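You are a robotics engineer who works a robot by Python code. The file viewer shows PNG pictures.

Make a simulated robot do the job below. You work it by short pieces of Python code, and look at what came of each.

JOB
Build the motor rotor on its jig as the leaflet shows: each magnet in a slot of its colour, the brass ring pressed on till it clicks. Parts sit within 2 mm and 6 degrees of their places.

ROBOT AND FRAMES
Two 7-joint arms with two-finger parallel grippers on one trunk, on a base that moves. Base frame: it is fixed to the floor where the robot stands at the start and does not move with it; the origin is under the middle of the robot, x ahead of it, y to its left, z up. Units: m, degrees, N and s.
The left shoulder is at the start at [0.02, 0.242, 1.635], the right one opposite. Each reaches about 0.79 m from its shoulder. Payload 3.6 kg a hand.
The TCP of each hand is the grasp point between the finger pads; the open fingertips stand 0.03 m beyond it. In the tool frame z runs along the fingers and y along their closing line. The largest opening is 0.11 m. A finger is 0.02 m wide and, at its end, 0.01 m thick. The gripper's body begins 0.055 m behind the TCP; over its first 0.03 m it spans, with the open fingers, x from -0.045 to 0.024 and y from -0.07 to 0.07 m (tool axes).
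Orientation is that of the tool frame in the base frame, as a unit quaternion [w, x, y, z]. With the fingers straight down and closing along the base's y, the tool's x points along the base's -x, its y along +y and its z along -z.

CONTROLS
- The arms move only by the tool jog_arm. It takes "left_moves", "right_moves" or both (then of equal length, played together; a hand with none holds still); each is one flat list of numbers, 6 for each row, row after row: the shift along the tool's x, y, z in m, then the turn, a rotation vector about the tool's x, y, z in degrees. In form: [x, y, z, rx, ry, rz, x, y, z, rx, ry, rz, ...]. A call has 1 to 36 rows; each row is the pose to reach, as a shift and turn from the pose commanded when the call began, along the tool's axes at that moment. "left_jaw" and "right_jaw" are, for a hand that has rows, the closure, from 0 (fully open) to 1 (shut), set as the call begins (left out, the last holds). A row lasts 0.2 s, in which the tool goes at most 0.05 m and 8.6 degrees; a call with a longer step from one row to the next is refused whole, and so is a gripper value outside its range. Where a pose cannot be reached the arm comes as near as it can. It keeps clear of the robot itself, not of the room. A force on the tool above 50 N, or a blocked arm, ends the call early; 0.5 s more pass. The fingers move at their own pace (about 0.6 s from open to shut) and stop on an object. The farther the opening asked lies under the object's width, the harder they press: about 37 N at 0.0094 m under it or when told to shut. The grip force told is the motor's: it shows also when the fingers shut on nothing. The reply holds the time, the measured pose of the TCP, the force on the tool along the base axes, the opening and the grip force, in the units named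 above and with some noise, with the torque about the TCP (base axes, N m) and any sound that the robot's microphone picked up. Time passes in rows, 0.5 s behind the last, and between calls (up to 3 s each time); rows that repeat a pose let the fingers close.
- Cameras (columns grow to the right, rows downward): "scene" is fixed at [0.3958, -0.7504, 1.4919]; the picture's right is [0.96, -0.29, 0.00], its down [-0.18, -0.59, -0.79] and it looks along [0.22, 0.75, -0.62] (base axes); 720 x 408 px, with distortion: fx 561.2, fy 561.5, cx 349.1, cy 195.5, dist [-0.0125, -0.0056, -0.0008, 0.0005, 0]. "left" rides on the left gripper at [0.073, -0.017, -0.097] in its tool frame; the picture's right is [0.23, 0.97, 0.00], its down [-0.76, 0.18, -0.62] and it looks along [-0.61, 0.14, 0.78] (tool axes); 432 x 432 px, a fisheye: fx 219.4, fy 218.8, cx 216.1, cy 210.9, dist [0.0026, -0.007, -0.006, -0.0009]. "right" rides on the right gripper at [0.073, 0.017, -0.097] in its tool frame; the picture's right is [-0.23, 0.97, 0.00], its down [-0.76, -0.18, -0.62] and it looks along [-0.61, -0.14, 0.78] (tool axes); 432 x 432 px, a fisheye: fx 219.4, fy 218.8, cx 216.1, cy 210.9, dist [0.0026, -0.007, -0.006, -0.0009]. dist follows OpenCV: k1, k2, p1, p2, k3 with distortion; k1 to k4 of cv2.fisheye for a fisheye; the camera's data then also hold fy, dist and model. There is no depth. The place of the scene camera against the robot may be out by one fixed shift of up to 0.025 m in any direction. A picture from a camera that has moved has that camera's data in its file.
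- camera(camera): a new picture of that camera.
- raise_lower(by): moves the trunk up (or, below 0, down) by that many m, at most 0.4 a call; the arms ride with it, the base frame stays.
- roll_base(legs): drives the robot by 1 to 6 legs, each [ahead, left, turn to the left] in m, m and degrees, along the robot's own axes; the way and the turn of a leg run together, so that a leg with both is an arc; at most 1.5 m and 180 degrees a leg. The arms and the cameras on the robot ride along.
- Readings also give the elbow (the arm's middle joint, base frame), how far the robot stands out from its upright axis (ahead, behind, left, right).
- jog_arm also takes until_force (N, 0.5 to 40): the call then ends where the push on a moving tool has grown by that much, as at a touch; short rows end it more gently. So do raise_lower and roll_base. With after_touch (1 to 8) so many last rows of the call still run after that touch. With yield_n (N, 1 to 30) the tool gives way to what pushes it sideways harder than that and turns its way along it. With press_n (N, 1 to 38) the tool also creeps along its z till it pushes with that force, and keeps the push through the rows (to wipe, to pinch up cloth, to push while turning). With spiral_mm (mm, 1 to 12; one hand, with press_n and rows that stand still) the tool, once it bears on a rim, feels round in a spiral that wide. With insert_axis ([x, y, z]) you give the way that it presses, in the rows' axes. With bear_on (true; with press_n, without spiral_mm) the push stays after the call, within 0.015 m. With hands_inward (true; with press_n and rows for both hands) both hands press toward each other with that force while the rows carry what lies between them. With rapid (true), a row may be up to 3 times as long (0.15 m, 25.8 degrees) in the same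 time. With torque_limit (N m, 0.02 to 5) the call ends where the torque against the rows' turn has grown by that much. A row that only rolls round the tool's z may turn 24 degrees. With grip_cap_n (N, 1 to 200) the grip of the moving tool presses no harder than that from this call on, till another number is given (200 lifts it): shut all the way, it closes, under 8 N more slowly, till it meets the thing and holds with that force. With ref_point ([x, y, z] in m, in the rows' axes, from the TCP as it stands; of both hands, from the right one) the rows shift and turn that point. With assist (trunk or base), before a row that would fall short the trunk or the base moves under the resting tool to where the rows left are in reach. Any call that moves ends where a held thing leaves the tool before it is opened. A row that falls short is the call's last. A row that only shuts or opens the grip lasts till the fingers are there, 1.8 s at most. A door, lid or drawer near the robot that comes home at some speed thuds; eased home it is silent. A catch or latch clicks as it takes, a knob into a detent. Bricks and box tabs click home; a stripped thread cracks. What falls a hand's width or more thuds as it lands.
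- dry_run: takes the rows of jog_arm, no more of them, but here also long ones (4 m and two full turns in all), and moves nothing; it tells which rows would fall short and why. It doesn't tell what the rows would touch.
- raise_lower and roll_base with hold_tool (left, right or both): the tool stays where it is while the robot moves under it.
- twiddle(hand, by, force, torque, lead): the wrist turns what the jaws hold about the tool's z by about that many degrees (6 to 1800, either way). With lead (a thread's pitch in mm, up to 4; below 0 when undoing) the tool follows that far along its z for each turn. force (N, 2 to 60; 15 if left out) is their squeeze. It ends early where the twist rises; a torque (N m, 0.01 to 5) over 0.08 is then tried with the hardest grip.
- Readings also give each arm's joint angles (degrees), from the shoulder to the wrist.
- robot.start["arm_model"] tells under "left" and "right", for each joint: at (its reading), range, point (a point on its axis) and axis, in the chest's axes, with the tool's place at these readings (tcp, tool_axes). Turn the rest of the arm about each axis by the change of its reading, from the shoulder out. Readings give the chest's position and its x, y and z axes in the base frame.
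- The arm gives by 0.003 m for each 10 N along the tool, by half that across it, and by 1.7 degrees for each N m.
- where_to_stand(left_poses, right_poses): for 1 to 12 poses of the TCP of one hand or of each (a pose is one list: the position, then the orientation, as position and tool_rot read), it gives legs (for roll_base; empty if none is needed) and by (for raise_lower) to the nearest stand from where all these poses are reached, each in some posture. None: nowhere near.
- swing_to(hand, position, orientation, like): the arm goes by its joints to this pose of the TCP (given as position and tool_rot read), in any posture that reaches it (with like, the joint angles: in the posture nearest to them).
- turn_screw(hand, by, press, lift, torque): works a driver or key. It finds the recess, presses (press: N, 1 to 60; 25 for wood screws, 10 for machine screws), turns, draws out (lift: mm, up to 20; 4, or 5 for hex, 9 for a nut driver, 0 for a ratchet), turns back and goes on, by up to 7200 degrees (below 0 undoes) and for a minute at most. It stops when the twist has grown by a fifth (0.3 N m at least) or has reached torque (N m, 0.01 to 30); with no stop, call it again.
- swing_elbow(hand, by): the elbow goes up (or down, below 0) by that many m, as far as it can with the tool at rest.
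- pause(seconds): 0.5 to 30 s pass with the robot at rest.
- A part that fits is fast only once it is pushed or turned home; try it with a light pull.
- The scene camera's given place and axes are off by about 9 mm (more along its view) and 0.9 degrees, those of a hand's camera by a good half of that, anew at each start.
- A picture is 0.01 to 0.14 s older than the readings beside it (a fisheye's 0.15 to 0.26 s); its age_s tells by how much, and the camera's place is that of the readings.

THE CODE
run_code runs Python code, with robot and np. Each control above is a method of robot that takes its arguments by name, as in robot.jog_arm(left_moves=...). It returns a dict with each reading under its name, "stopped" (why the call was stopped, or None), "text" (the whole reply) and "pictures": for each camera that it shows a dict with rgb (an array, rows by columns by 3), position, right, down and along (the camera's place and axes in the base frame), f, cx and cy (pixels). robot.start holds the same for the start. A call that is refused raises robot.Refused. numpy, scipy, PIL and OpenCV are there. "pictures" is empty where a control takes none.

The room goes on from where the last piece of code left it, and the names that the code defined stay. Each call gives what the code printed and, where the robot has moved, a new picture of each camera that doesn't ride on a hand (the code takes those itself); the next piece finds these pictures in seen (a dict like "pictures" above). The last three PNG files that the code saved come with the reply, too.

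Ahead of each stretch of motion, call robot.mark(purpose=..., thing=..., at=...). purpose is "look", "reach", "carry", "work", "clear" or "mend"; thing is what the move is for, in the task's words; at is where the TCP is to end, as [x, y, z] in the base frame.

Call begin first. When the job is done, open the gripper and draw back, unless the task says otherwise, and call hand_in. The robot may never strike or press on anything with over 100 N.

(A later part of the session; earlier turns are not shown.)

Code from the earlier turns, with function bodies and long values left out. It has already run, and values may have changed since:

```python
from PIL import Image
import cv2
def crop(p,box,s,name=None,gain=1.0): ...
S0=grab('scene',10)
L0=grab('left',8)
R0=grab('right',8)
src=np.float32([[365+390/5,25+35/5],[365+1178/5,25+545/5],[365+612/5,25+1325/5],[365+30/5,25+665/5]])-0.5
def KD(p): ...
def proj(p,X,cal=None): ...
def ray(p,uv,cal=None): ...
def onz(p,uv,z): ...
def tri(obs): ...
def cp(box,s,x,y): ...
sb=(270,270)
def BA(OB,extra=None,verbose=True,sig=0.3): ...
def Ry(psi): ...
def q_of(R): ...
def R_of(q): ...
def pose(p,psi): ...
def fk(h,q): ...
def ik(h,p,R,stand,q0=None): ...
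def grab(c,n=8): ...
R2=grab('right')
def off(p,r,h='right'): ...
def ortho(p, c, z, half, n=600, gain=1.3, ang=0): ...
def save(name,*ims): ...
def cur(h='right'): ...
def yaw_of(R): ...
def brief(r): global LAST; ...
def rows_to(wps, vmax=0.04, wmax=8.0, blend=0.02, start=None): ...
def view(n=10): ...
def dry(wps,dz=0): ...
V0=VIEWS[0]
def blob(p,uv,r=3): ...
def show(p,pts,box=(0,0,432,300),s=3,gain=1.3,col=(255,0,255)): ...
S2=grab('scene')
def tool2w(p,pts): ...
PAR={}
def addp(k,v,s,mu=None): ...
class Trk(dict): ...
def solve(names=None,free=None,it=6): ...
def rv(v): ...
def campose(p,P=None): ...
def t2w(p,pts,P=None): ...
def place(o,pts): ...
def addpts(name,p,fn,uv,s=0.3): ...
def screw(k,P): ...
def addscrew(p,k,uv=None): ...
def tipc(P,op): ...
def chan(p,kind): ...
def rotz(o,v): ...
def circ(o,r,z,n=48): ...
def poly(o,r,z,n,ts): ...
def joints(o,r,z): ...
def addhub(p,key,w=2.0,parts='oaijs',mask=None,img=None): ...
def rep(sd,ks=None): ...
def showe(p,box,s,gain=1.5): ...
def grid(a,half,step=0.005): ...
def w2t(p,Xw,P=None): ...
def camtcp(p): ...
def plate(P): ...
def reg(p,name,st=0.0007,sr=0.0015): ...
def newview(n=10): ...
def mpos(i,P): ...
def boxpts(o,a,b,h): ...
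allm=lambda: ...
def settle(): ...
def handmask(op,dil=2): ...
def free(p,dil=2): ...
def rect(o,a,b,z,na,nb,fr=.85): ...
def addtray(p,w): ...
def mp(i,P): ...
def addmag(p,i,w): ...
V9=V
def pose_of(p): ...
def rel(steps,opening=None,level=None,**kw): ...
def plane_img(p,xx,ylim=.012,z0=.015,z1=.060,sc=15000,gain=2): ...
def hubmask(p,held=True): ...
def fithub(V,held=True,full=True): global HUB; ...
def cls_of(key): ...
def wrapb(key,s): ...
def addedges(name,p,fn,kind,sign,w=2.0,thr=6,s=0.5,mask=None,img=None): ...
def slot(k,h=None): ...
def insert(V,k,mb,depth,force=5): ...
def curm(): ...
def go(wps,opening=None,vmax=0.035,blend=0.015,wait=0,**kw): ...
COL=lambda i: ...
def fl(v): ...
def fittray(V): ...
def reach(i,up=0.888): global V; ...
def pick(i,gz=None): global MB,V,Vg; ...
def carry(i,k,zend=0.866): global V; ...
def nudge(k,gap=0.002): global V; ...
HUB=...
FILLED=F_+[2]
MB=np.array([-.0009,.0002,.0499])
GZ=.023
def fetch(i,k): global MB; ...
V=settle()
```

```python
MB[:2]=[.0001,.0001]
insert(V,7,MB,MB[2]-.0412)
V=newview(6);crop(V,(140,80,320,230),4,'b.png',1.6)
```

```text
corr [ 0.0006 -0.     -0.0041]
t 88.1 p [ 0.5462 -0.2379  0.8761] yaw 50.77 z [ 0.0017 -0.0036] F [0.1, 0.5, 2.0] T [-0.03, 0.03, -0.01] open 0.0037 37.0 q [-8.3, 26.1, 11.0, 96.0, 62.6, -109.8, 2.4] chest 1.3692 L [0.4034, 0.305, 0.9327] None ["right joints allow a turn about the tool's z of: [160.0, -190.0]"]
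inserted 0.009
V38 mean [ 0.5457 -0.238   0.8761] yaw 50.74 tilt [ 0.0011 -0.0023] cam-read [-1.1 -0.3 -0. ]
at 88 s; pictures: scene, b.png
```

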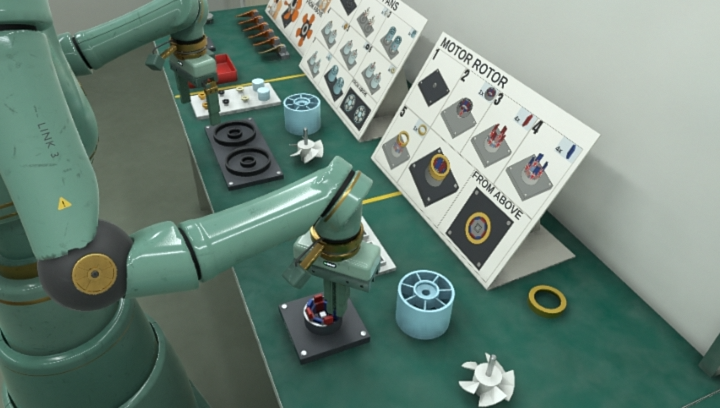

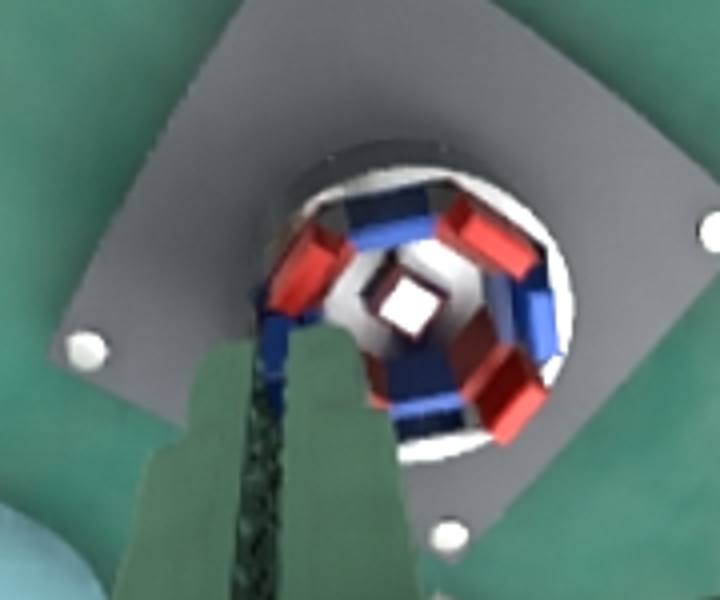

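```python
FILLED.append(7)
fetch(1,5)
```

```text
t 90.6 p [ 0.6087 -0.0936  0.8556] yaw 95.84 z [-0.0012 -0.0043] F [-1.0, -0.8, 0.0] T [-0.02, -0.01, -0.01] open 0.0159 0.1 q [15.5, 22.1, -13.9, 76.7, 56.8, -104.0, -30.8] chest 1.3694 L [0.4036, 0.305, 0.9326] None ["right joints allow a turn about the tool's z of: [180.0, -150.0]"]
t 91.1 p [ 0.609  -0.0935  0.8561] yaw 95.68 z [-0.0012 -0.0043] F [0.1, 0.0, 0.2] T [-0.01, 0.0, -0.03] open 0.0159 0.1 q [15.5, 22.1, -13.8, 76.8, 56.8, -104.0, -30.7] chest 1.3694 L [0.4036, 0.3051, 0.9326] None []
V39 mean [ 0.609  -0.093   0.8573] yaw 95.67 tilt [-0.     -0.0026] cam-read [0.  0.9 2.4]
trayfit 29 0.57 [-0.8  0.2 -0.4  0.3 -0.5 -0.1] [0.09 0.17 0.38 1.48 1.42 1.35]
magnet in tool [0.0005 0.0004 0.0229]
t 91.7 p [ 0.6069 -0.0927  0.8578] yaw 95.68 z [-0.0012 -0.0043] F [0.0, 0.4, 0.7] T [0.02, 0.04, 0.0] open 0.004 21.6 q [15.3, 22.2, -13.8, 77.1, 56.9, -104.2, -30.5] chest 1.3694 L [0.4035, 0.305, 0.9327] None ["right joints allow a turn about the tool's z of: [180.0, -150.0]"]
V40 mean [ 0.6072 -0.0926  0.8571] yaw 95.66 tilt [ 0.0002 -0.0032] cam-read [ 0.6  0.1 -1.4]
trayfit 27 0.8 [ 1.  -0.6  0.5 -0.1 -0.8 -0.3] [0.11 0.16 0.42 1.47 1.42 1.28]
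bottom in tool [0.     0.0003 0.0508]
t 94.0 p [ 0.5146 -0.2427  0.8901] yaw 140.74 z [0.0007 0.0019] F [0.0, -0.3, 0.6] T [0.02, 0.03, 0.0] open 0.0041 36.7 q [-17.4, 41.8, 0.8, 104.3, 70.0, -98.6, -76.7] chest 1.3696 L [0.4037, 0.3051, 0.9326] None ["right joints allow a turn about the tool's z of: [220.0, -100.0]"]
t 94.5 p [ 0.5144 -0.2427  0.8902] yaw 140.63 z [0.0007 0.0019] F [0.9, -1.0, 1.0] T [0.03, 0.01, -0.02] open 0.0041 37.5 q [-17.4, 41.7, 0.8, 104.3, 70.0, -98.6, -76.6] chest 1.3696 L [0.4035, 0.305, 0.9327] None []
V41 mean [ 0.5142 -0.2424  0.8899] yaw 140.60 tilt [-0.0008  0.0024] cam-read [-0.3  0.7 -0.6]
hub [ 0.5276 -0.224   0.8344  0.0889] -jig mm,mrad [  0.45  -0.08  19.93 -11.3 ] sd yaw 0.0276 d [-0.   0.2 -0.7 -0.7  0.3 -0.5] {'p:s_flV41': (2, 0.4), 'p:s_frV41': (2, 0.2), 'p:s_nrV41': (2, 0.4), 'e:hubV41oV41': (24, 0.3), 'e:hubV41mV41': (4, 0.7), 'e:hubV41iV41': (10, 0.4), 'e:plateV41': (36, 0.2)}
slot in tool [-0.0013 -0.      0.0548] magnet [-0.0002  0.0002  0.0508]
at 94 s; pictures: scene, c.png, a.png, b.png
```

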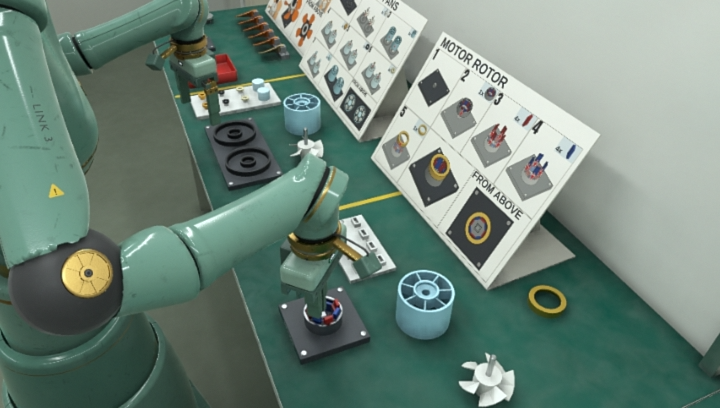

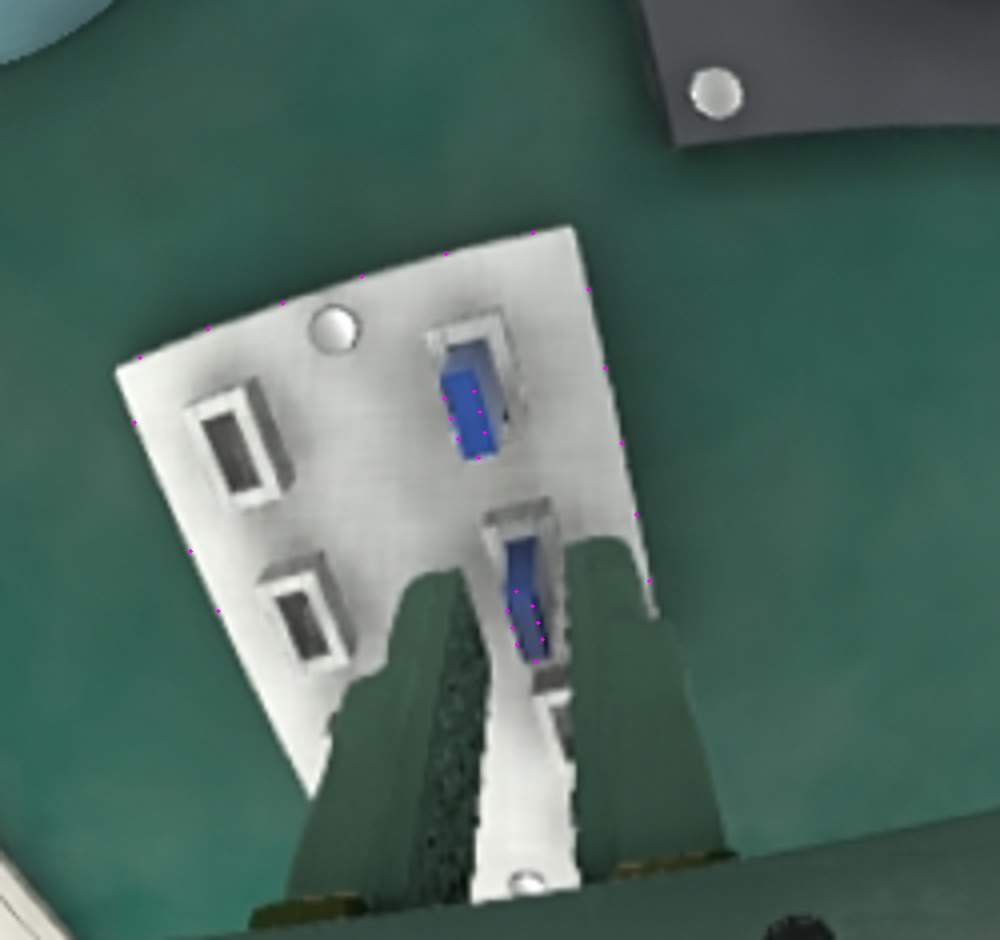

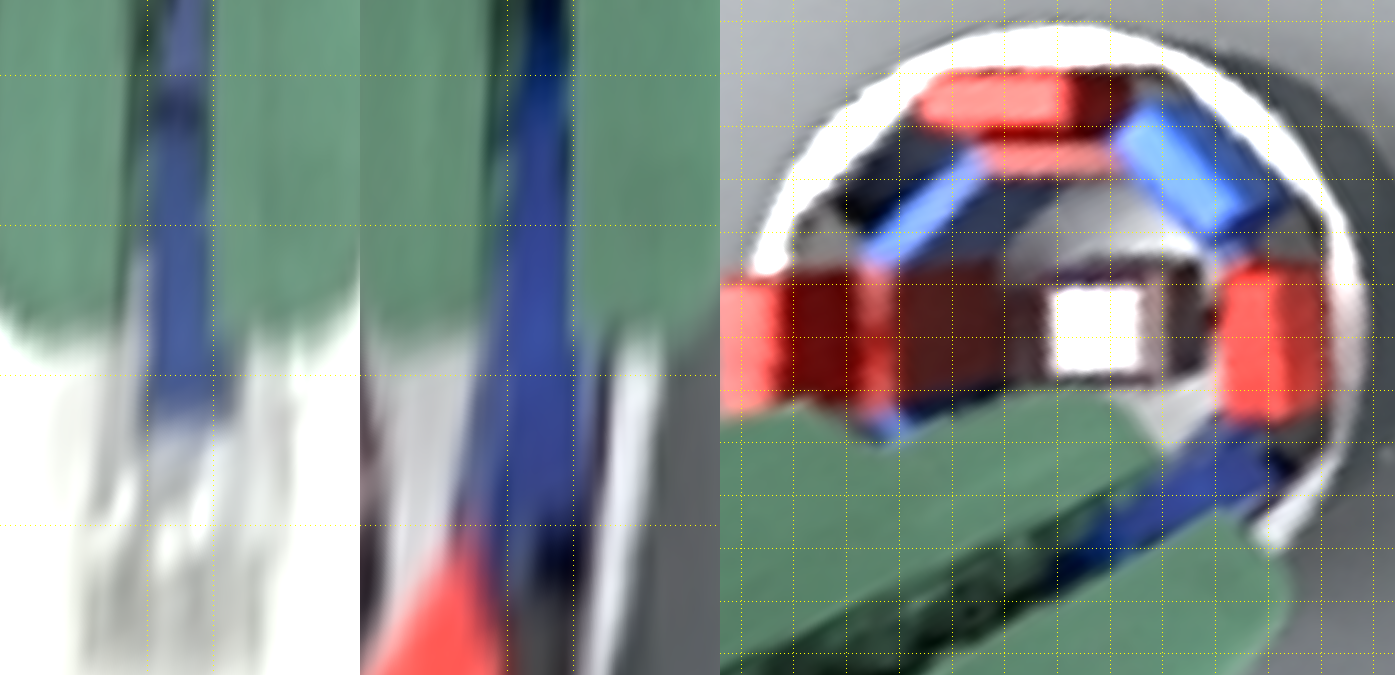

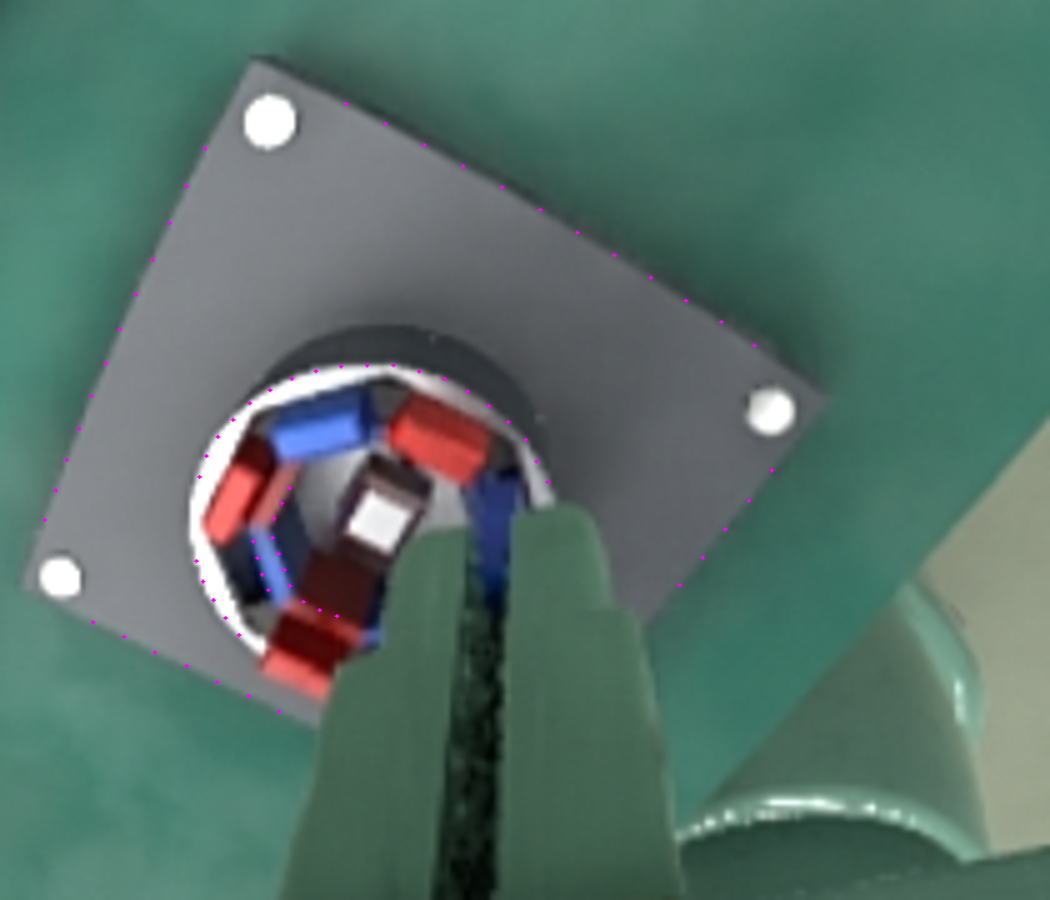

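```python
HUB[3]=.098;MB[0]=-.0001
nudge(5,0.0015);HUB[3]=(HUB[3]+.1)/2
assert np.abs(w2t(V,slot(5))-MB)[:2].max()<0.0009
insert(V,5,MB,MB[2]-.0412)
V=newview(6);crop(V,(120,80,300,230),4,'b.png',1.6)
```

```text
nudge [-0.0006  0.0008 -0.004 ]
t 95.1 p [ 0.5123 -0.2398  0.8861] yaw 140.63 z [0.0013 0.0038] F [-0.3, 0.0, 0.4] T [0.0, -0.03, -0.02] open 0.0041 37.0 q [-17.2, 41.5, 0.5, 103.9, 69.6, -98.3, -76.8] chest 1.3696 L [0.4035, 0.305, 0.9327] None ["right joints allow a turn about the tool's z of: [220.0, -100.0]"]
t 95.6 p [ 0.5123 -0.2399  0.8861] yaw 140.63 z [0.0007 0.0019] F [-0.1, -0.3, -0.3] T [-0.02, 0.02, -0.02] open 0.0041 37.1 q [-17.2, 41.5, 0.5, 103.9, 69.6, -98.3, -76.8] chest 1.3696 L [0.4035, 0.305, 0.9327] None []
V42 mean [ 0.5124 -0.2406  0.8868] yaw 140.58 tilt [-0.0009  0.0026] cam-read [ 0.2 -1.5  1.4]
hub [ 0.5276 -0.2241  0.8344  0.1004] -jig mm,mrad [ 0.41 -0.15 19.94  0.19] sd yaw 0.0258 d [ 1.3 -0.5 -0.3 -0.8 -0.2 -0.6] {'p:s_flV42': (2, 0.3), 'p:s_frV42': (2, 0.4), 'p:s_nrV42': (2, 0.1), 'e:hubV42oV42': (24, 0.3), 'e:hubV42mV42': (4, 0.5), 'e:hubV42iV42': (11, 0.3), 'e:plateV42': (37, 0.3)}
slot in tool [-0.      0.0005  0.0521] magnet [-0.0001  0.0002  0.0508]
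corr [-0.0001 -0.0003 -0.0013]
t 97.1 p [ 0.5132 -0.2416  0.8761] yaw 140.63 z [-0.0005  0.0044] F [0.8, 0.3, -0.2] T [0.0, -0.03, 0.03] open 0.0041 37.0 q [-16.7, 40.7, -0.3, 101.9, 68.0, -96.4, -78.4] chest 1.3696 L [0.4036, 0.305, 0.9326] None ["right joints allow a turn about the tool's z of: [210.0, -100.0]"]
inserted 0.0087
V43 mean [ 0.513  -0.2409  0.8764] yaw 140.60 tilt [-0.0013  0.0045] cam-read [-0.4  1.4  0.6]
at 97 s; pictures: scene, a.png, b.png
```

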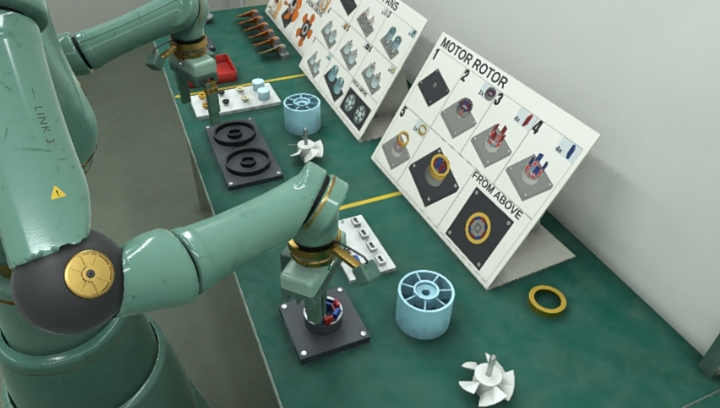

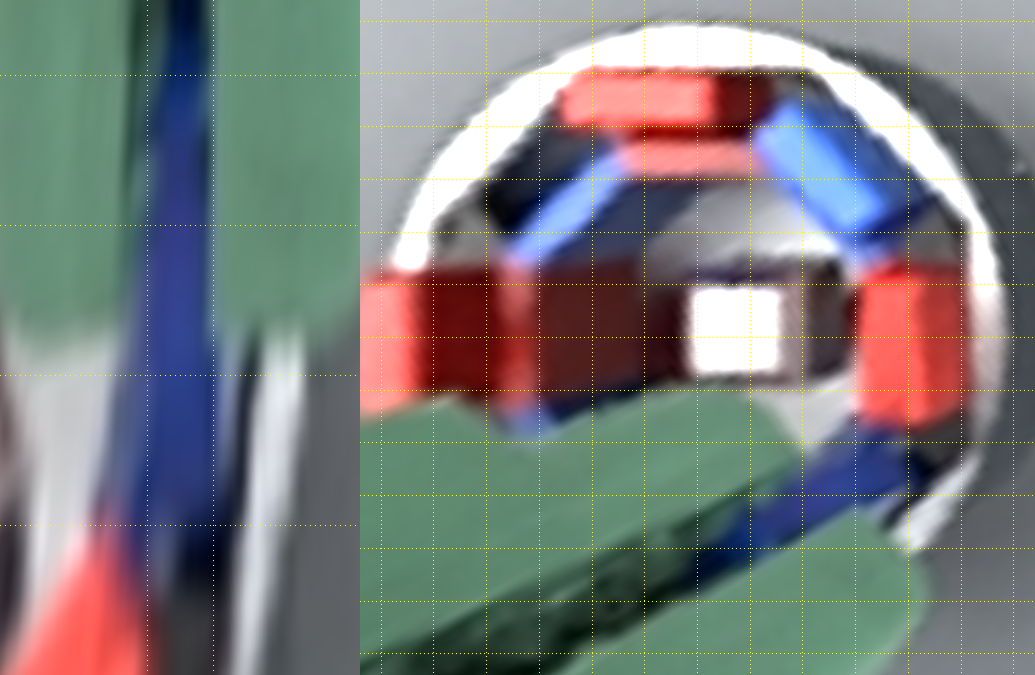

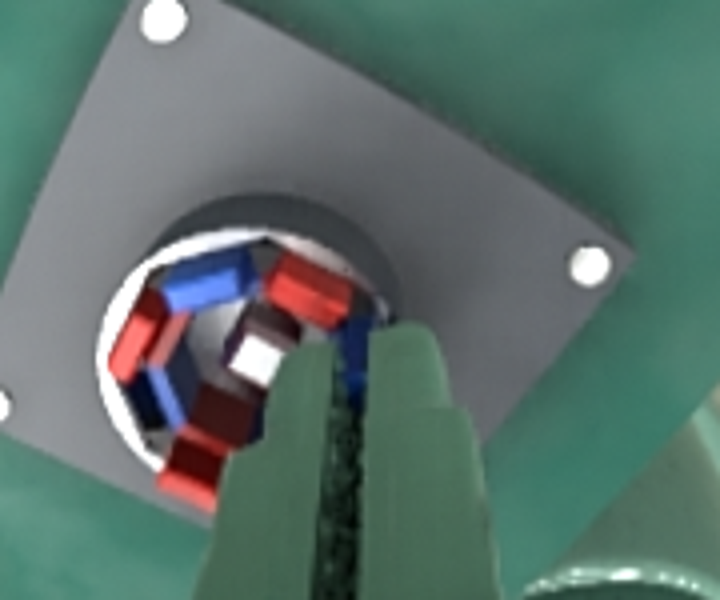

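```python
FILLED.append(5)
fetch(0,1)
```

```text
t 99.6 p [ 0.6117 -0.1285  0.8572] yaw 96.16 z [-0.0013 -0.0015] F [-0.1, -0.3, 0.3] T [0.01, 0.02, -0.02] open 0.0157 0.0 q [12.8, 23.7, -8.6, 77.7, 57.5, -104.2, -35.8] chest 1.3706 L [0.4035, 0.305, 0.9327] None ["right joints allow a turn about the tool's z of: [210.0, -140.0]"]
t 100.1 p [ 0.6119 -0.1284  0.8573] yaw 96.32 z [-0.0013 -0.0015] F [-0.2, 0.9, 0.3] T [0.0, -0.01, 0.0] open 0.0157 0.0 q [12.8, 23.8, -8.6, 77.7, 57.5, -104.2, -35.9] chest 1.3706 L [0.4036, 0.305, 0.9326] None []
V44 mean [ 0.6117 -0.1282  0.858 ] yaw 96.27 tilt [-0.0003 -0.0006] cam-read [-0.3  0.3  1.4]
trayfit 15 0.46 [-0.1 -0.9 -0.2 -0.2 -0.2 -0.2] [0.15 0.26 0.46 1.49 1.45 1.47]
magnet in tool [-0.0001  0.0003  0.0238]
t 101.0 p [ 0.6115 -0.1282  0.8569] yaw 96.32 z [-0.0013 -0.0015] F [-0.6, 0.4, 1.8] T [-0.03, 0.03, 0.0] open 0.0039 37.1 q [12.8, 23.7, -8.7, 77.6, 57.4, -104.1, -35.9] chest 1.3706 L [0.4035, 0.305, 0.9327] None ["right joints allow a turn about the tool's z of: [210.0, -140.0]"]
V45 mean [ 0.6114 -0.128   0.8576] yaw 96.26 tilt [-0.0007 -0.0008] cam-read [-0.3  0.4  1.4]
trayfit 17 0.39 [ 0.  -0.9 -0.2 -0.2 -0.  -0. ] [0.19 0.24 0.46 1.49 1.48 1.43]
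bottom in tool [0.0001 0.     0.0507]
t 103.2 p [ 0.5405 -0.2073  0.8867] yaw 140.48 z [-0.0032 -0.0031] F [0.6, 0.6, 0.7] T [-0.02, -0.02, 0.03] open 0.0039 36.9 q [-7.6, 38.0, -4.1, 99.8, 69.0, -103.9, -73.8] chest 1.3716 L [0.4037, 0.3051, 0.9326] None ["right joints allow a turn about the tool's z of: [200.0, -100.0]"]
t 103.7 p [ 0.5404 -0.2073  0.8869] yaw 140.48 z [-0.0007 -0.0019] F [-0.5, -0.4, -0.4] T [-0.01, -0.01, 0.02] open 0.0039 36.9 q [-7.6, 38.0, -4.1, 99.9, 69.0, -103.9, -73.7] chest 1.3716 L [0.4036, 0.305, 0.9326] None []
V46 mean [ 0.541  -0.2068  0.8876] yaw 140.42 tilt [-0.0001 -0.0015] cam-read [1.2 1.1 1.4]
numpy/_core/fromnumeric.py:3860: RuntimeWarning: Mean of empty slice.
  return _methods._mean(a, axis=axis, dtype=dtype,
numpy/_core/_methods.py:144: RuntimeWarning: invalid value encountered in scalar divide
  ret = ret.dtype.type(ret / rcount)
hub [ 0.5274 -0.2241  0.8344  0.1186] -jig mm,mrad [ 0.2  -0.15 19.94 18.38] sd yaw 0.025 d [ 0.7 -0.2 -0.1 -0.7  0.3 -1. ] {'p:s_flV46': (2, 0.9), 'p:s_frV46': (2, 0.6), 'p:s_nrV46': (2, 0.8), 'e:hubV46oV46': (22, 0.2), 'e:hubV46mV46': (0, nan), 'e:hubV46iV46': (14, 0.8), 'e:plateV46': (38, 0.3)}
slot in tool [-0.0008 -0.0002  0.053 ] magnet [-0.0001  0.0002  0.0507]
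at 104 s; pictures: scene, c.png, a.png, b.png
```

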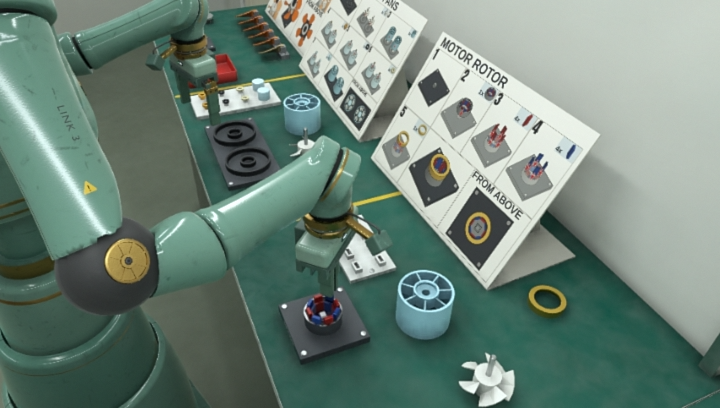

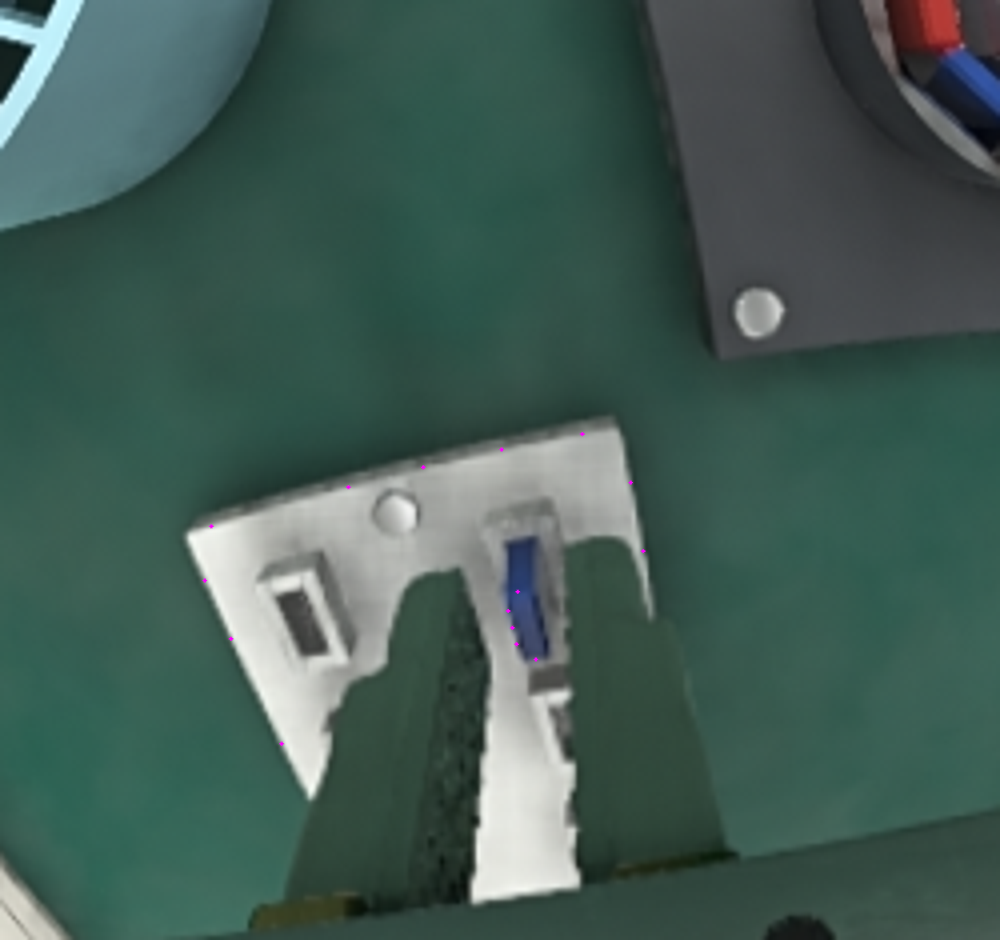

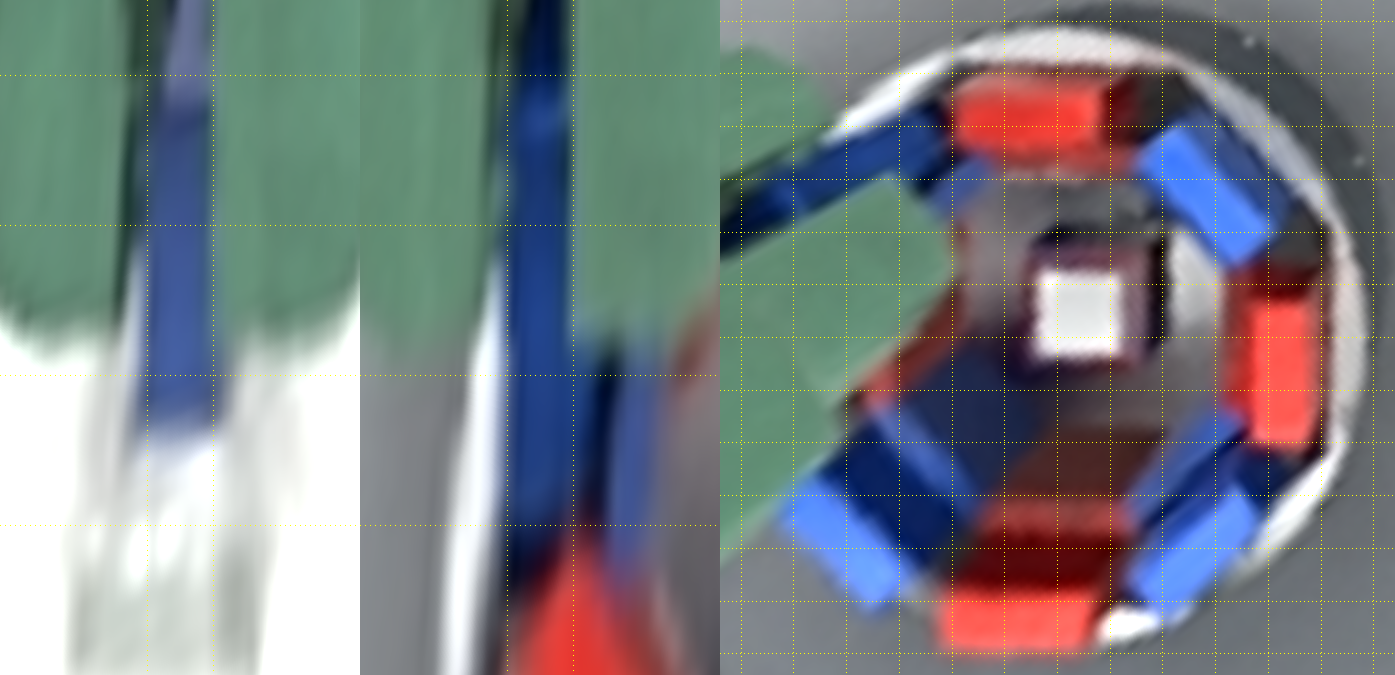

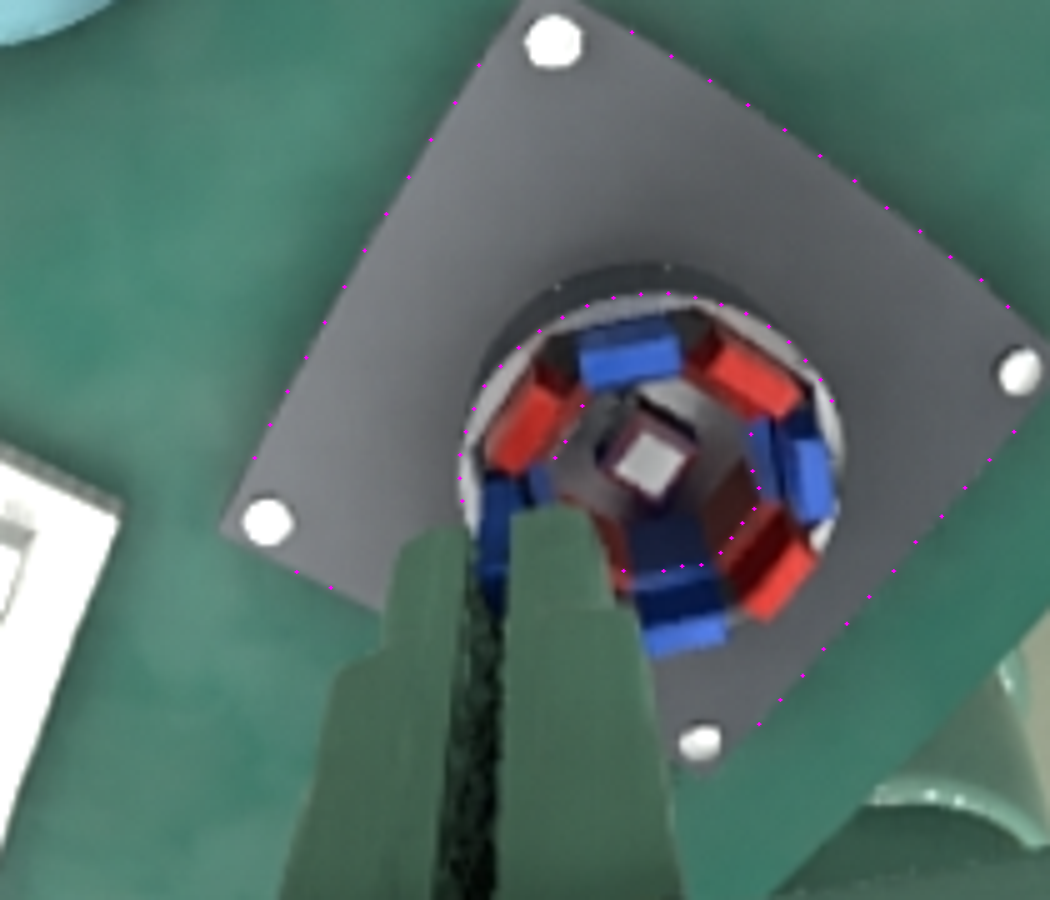

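```python
HUB[3]=.104
insert(V,1,MB,MB[2]-.0412)
V=newview(6);crop(V,(140,80,320,230),4,'b.png',1.6)
```

```text
corr [ 0.      0.0005 -0.0023]
t 105.3 p [ 0.5421 -0.2068  0.8753] yaw 140.38 z [-0.0032 -0.0031] F [-0.2, -0.6, -0.4] T [-0.02, 0.03, 0.0] open 0.0039 37.1 q [-7.1, 37.1, -4.9, 97.6, 67.2, -101.7, -75.4] chest 1.3716 L [0.4035, 0.305, 0.9327] None ["right joints allow a turn about the tool's z of: [200.0, -100.0]"]
inserted 0.0093
V47 mean [ 0.5422 -0.2065  0.8756] yaw 140.38 tilt [-0.0026 -0.0024] cam-read [0.1 0.6 0.7]
at 105 s; pictures: scene, b.png
```

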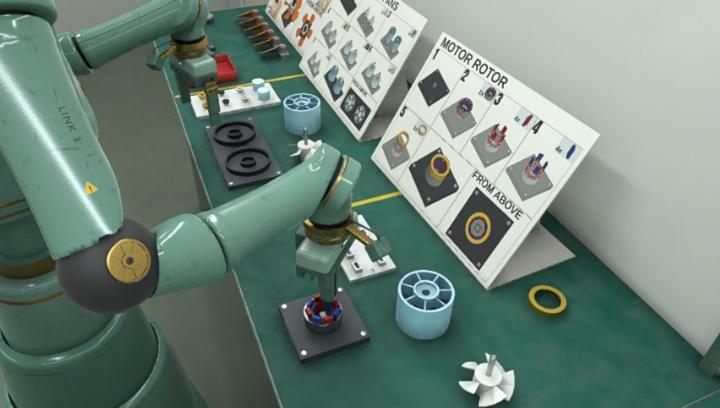

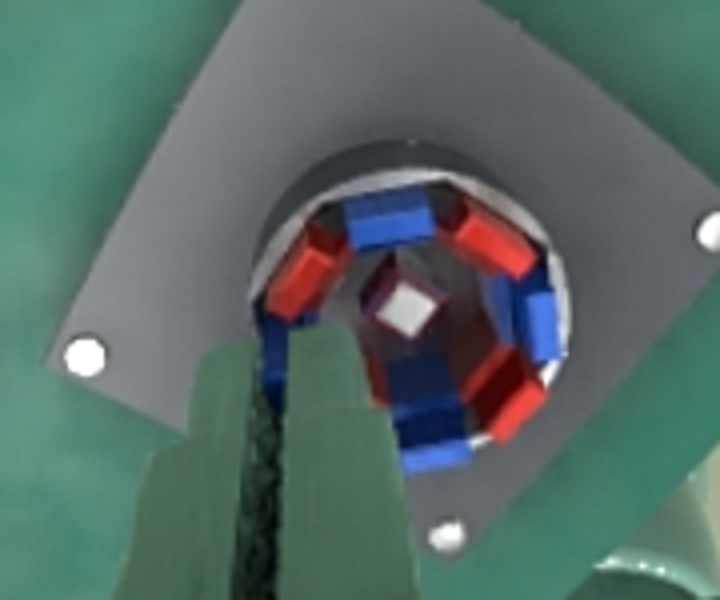

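```python
S5=grab('scene',10);reg(S5,'S5')
zt=0.7995
br=onz(S5,src[2],zt+.002);bl=onz(S5,src[3],zt+.002);u=(bl-br)/np.linalg.norm(bl-br)
t_,v_=ray(S5,src[1]);tr=t_+v_*((br-t_)@u)/(v_@u);t_,v_=ray(S5,src[0]);tl=t_+v_*((bl-t_)@u)/(v_@u)
print('leaflet',br,bl,tr,tl,'foot',onz(S5,cp((365,25),5,1052,1155),zt))
rc=onz(S5,cp(sb,4,1110,117),zt+.012);print('ring',rc)
print('duct',tri([(S5,cp(sb,4,625,80)),(V0,(153/3-.5,522/3-.5)),(R2,(221/3-.5,537/3-.5))]))
print('edge',onz(S5,(224,237),zt),onz(S5,(282,407),zt))
save('a.png',grid(ortho(S5,rc,rc[2],.05,600,1.5),.05,.01),np.array(crop(S5,(517,270,577,330),10,None,1.5)))
crop(S5,(470,110,720,400),4,'b.png',1.2)
crop(V9,(0,200,100,320),8,'c.png',1.3)
```

```text
leaflet [ 0.8055 -0.2306  0.8015] [0.7432 0.188  0.8015] [ 0.9528 -0.2086  1.0646] [0.8926 0.2103 1.0615] foot [ 0.9951 -0.2008  0.7995]
ring [ 0.883  -0.2836  0.8115]
duct (array([ 0.6799, -0.2521,  0.862 ]), [array([-0.79,  0.59]), array([0.06, 0.06]), array([-0.07,  0.63])])
edge [0.4057 0.0213 0.7995] [ 0.4392 -0.3425  0.7995]
at 105 s; pictures: a.png, b.png, c.png
```

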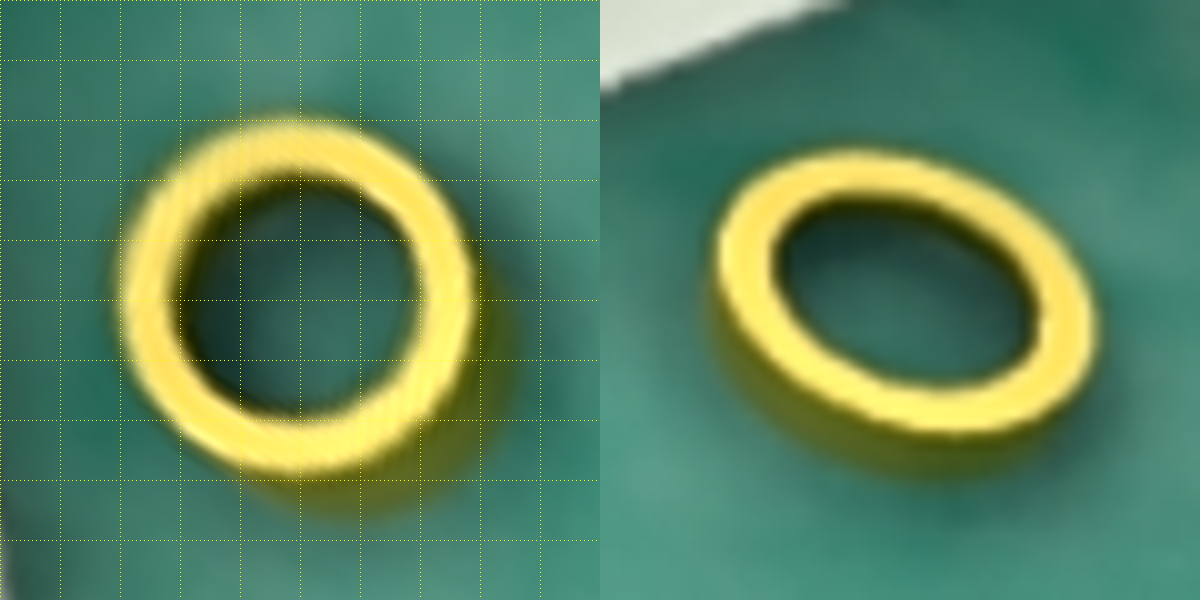

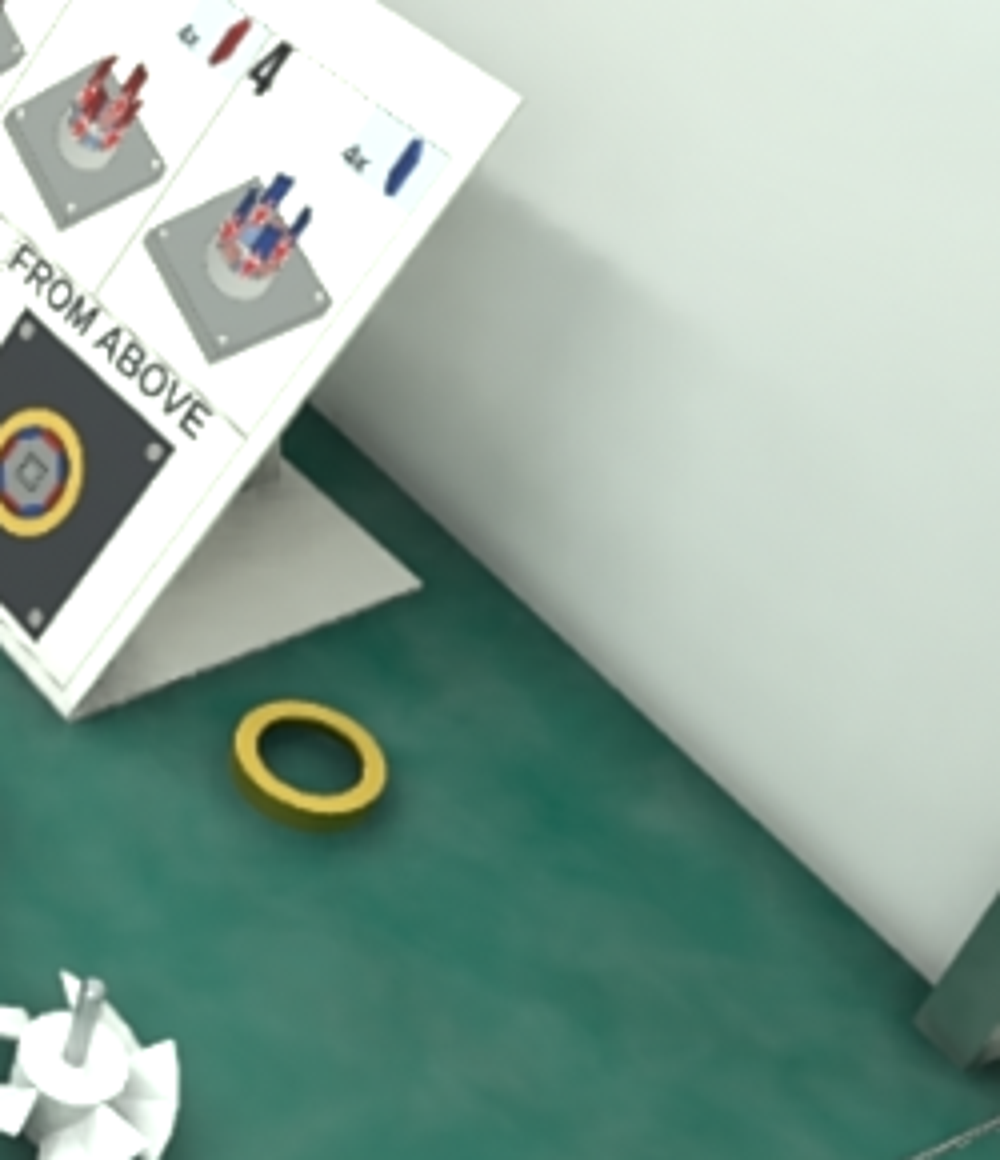

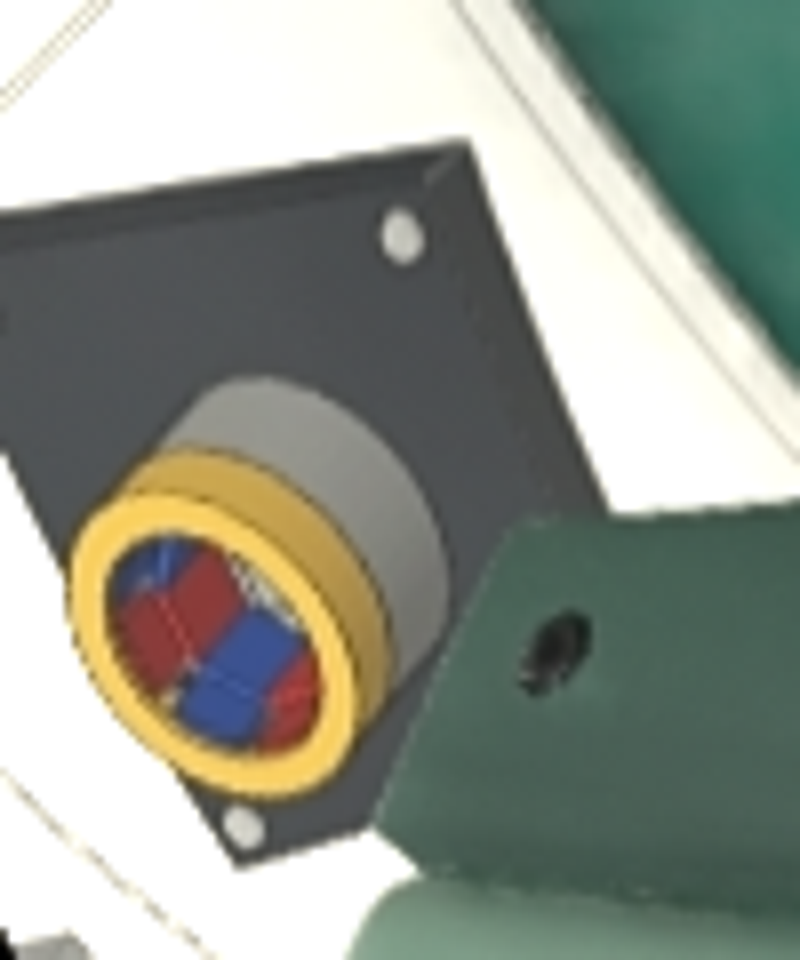

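```python
def xz_img(p,y,x0,x1,z0,z1,sc=3000):
    Xg,Zg=np.meshgrid(np.arange(x0,x1,1/sc),np.arange(z1,z0,-1/sc));uv=proj(p,np.stack([Xg,Xg*0+y,Zg],-1)).astype(np.float32)
    a=np.clip(cv2.remap(p['rgb'].astype(np.float32),uv[...,0],uv[...,1],cv2.INTER_CUBIC)*1.4,0,255).astype(np.uint8);a[::60,::4]=(255,255,0);a[::4,::60]=(255,255,0);return a
save('a.png',xz_img(S0,-0.19,0.365-.14,0.365+.1,1.108-.04,1.108+.26),np.array(crop(S0,(140,0,230,225),4,None,1.4)))
save('b.png',grid(ortho(R0,[.45,-.2],0,0.6,700,2.8),.6,.1),grid(ortho(L0,[.45,-.2],0,0.6,700,2.8),.6,.1))
for st in [(0.24,-0.06,25,1.29),(0.22,-0.08,40,1.31),(0.225,-0.09,55,1.37)]:
    print(st);q=np.array([22.5, 24.5, -13.1, 64.5, 57.8, -98.8, -40.1])
    for p,psi in [([.883,-.286,.833],98.5),([.883,-.286,.93],98.5),([.527,-.224,.87],98.5)]:
        q,e,el=ik('right',p,Ry(psi),(st[0]+.01,)+st[1:],q);print(p,psi,q.round(0),round(e,1),el.round(2))
```

```text
Traceback (most recent call last):
  File "code58", line 5, in <module>
    save('a.png',xz_img(S0,-0.19,0.365-.14,0.365+.1,1.108-.04,1.108+.26),np.array(crop(S0,(140,0,230,225),4,None,1.4)))
    ~~~~^^^^^^^^^^^^^^^^^^^^^^^^^^^^^^^^^^^^^^^^^^^^^^^^^^^^^^^^^^^^^^^^^^^^^^^^^^^^^^^^^^^^^^^^^^^^^^^^^^^^^^^^^^^^^^^
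  File "code11", line 8, in save
    def save(name,*ims): Image.fromarray(np.hstack(ims)).save(name)
                                         ~~~~~~~~~^^^^^
ValueError: all the input array dimensions except for the concatenation axis must match exactly, but along dimension 0, the array at index 0 has size 901 and the array at index 1 has size 900
at 105 s; pictures: none, as the robot has not moved
```

```python
save('a.png',xz_img(S0,-0.19,0.365-.14,0.365+.1,1.108-.04,1.108+.26)[:900],np.array(crop(S0,(140,0,230,225),4,None,1.4)))
save('b.png',grid(ortho(R0,[.45,-.2],0,0.6,700,2.8),.6,.1),grid(ortho(L0,[.45,-.2],0,0.6,700,2.8),.6,.1))
for st in [(0.24,-0.06,25,1.29),(0.22,-0.08,40,1.31),(0.225,-0.09,55,1.37)]:
    print(st);q=np.array([22.5, 24.5, -13.1, 64.5, 57.8, -98.8, -40.1])
    for p,psi in [([.883,-.286,.833],98.5),([.883,-.286,.93],98.5),([.527,-.224,.87],98.5)]:
        q,e,el=ik('right',p,Ry(psi),(st[0]+.01,)+st[1:],q);print(p,psi,q.round(0),round(e,1),el.round(2))
for uv in [(58,235),(62,262),(82,280),(100,335),(112,350),(130,375),(165,400)]:
    t,v=ray(S2,uv); t=t-[.096,.031,0];s=-(t[:2]@v[:2])/(v[:2]@v[:2]); Xp=t+s*v; print(uv,np.hypot(*Xp[:2]).round(3),Xp[2].round(3))
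crop(S2,(0,150,260,408),3,'c.png',1.4)
```

```text
(0.24, -0.06, 25, 1.29)
[0.883, -0.286, 0.833] 98.5 [ 37.  30. -12.  44.  61. -98. -57.] 0.0 [ 0.6  -0.33  1.09]
[0.883, -0.286, 0.93] 98.5 [  36.   34.   -8.   64.   76. -124.  -39.] 0.0 [ 0.6  -0.35  1.1 ]
[0.527, -0.224, 0.87] 98.5 [ -27.   25.   -8.  135.   65. -128.   -4.] 0.0 [ 0.33 -0.43  1.02]
(0.22, -0.08, 40, 1.31)
[0.883, -0.286, 0.833] 98.5 [ 18.  41.   1.  53.  68. -96. -54.] 0.0 [ 0.61 -0.35  1.1 ]
[0.883, -0.286, 0.93] 98.5 [  14.   50.    3.   72.   85. -115.  -36.] 0.0 [ 0.61 -0.39  1.12]
[0.527, -0.224, 0.87] 98.5 [ -41.   26.    1.  136.   56. -112.   -5.] 0.0 [ 0.36 -0.46  1.08]
(0.225, -0.09, 55, 1.37)
[0.883, -0.286, 0.833] 98.5 [ -6.  43.  17.  52.  70. -81. -60.] 0.0 [ 0.63 -0.34  1.15]
[0.883, -0.286, 0.93] 98.5 [-21.  49.  27.  75.  83. -98. -42.] 0.0 [ 0.62 -0.39  1.18]
[0.527, -0.224, 0.87] 98.5 [-54.  10.  10. 127.  40. -88. -20.] 0.0 [ 0.36 -0.43  1.17]
(58, 235) 0.042 0.852
(62, 262) 0.032 0.794
(82, 280) 0.05 0.738
(100, 335) 0.042 0.585
(112, 350) 0.052 0.53
(130, 375) 0.066 0.432
(165, 400) 0.115 0.301
at 105 s; pictures: a.png, b.png, c.png
```

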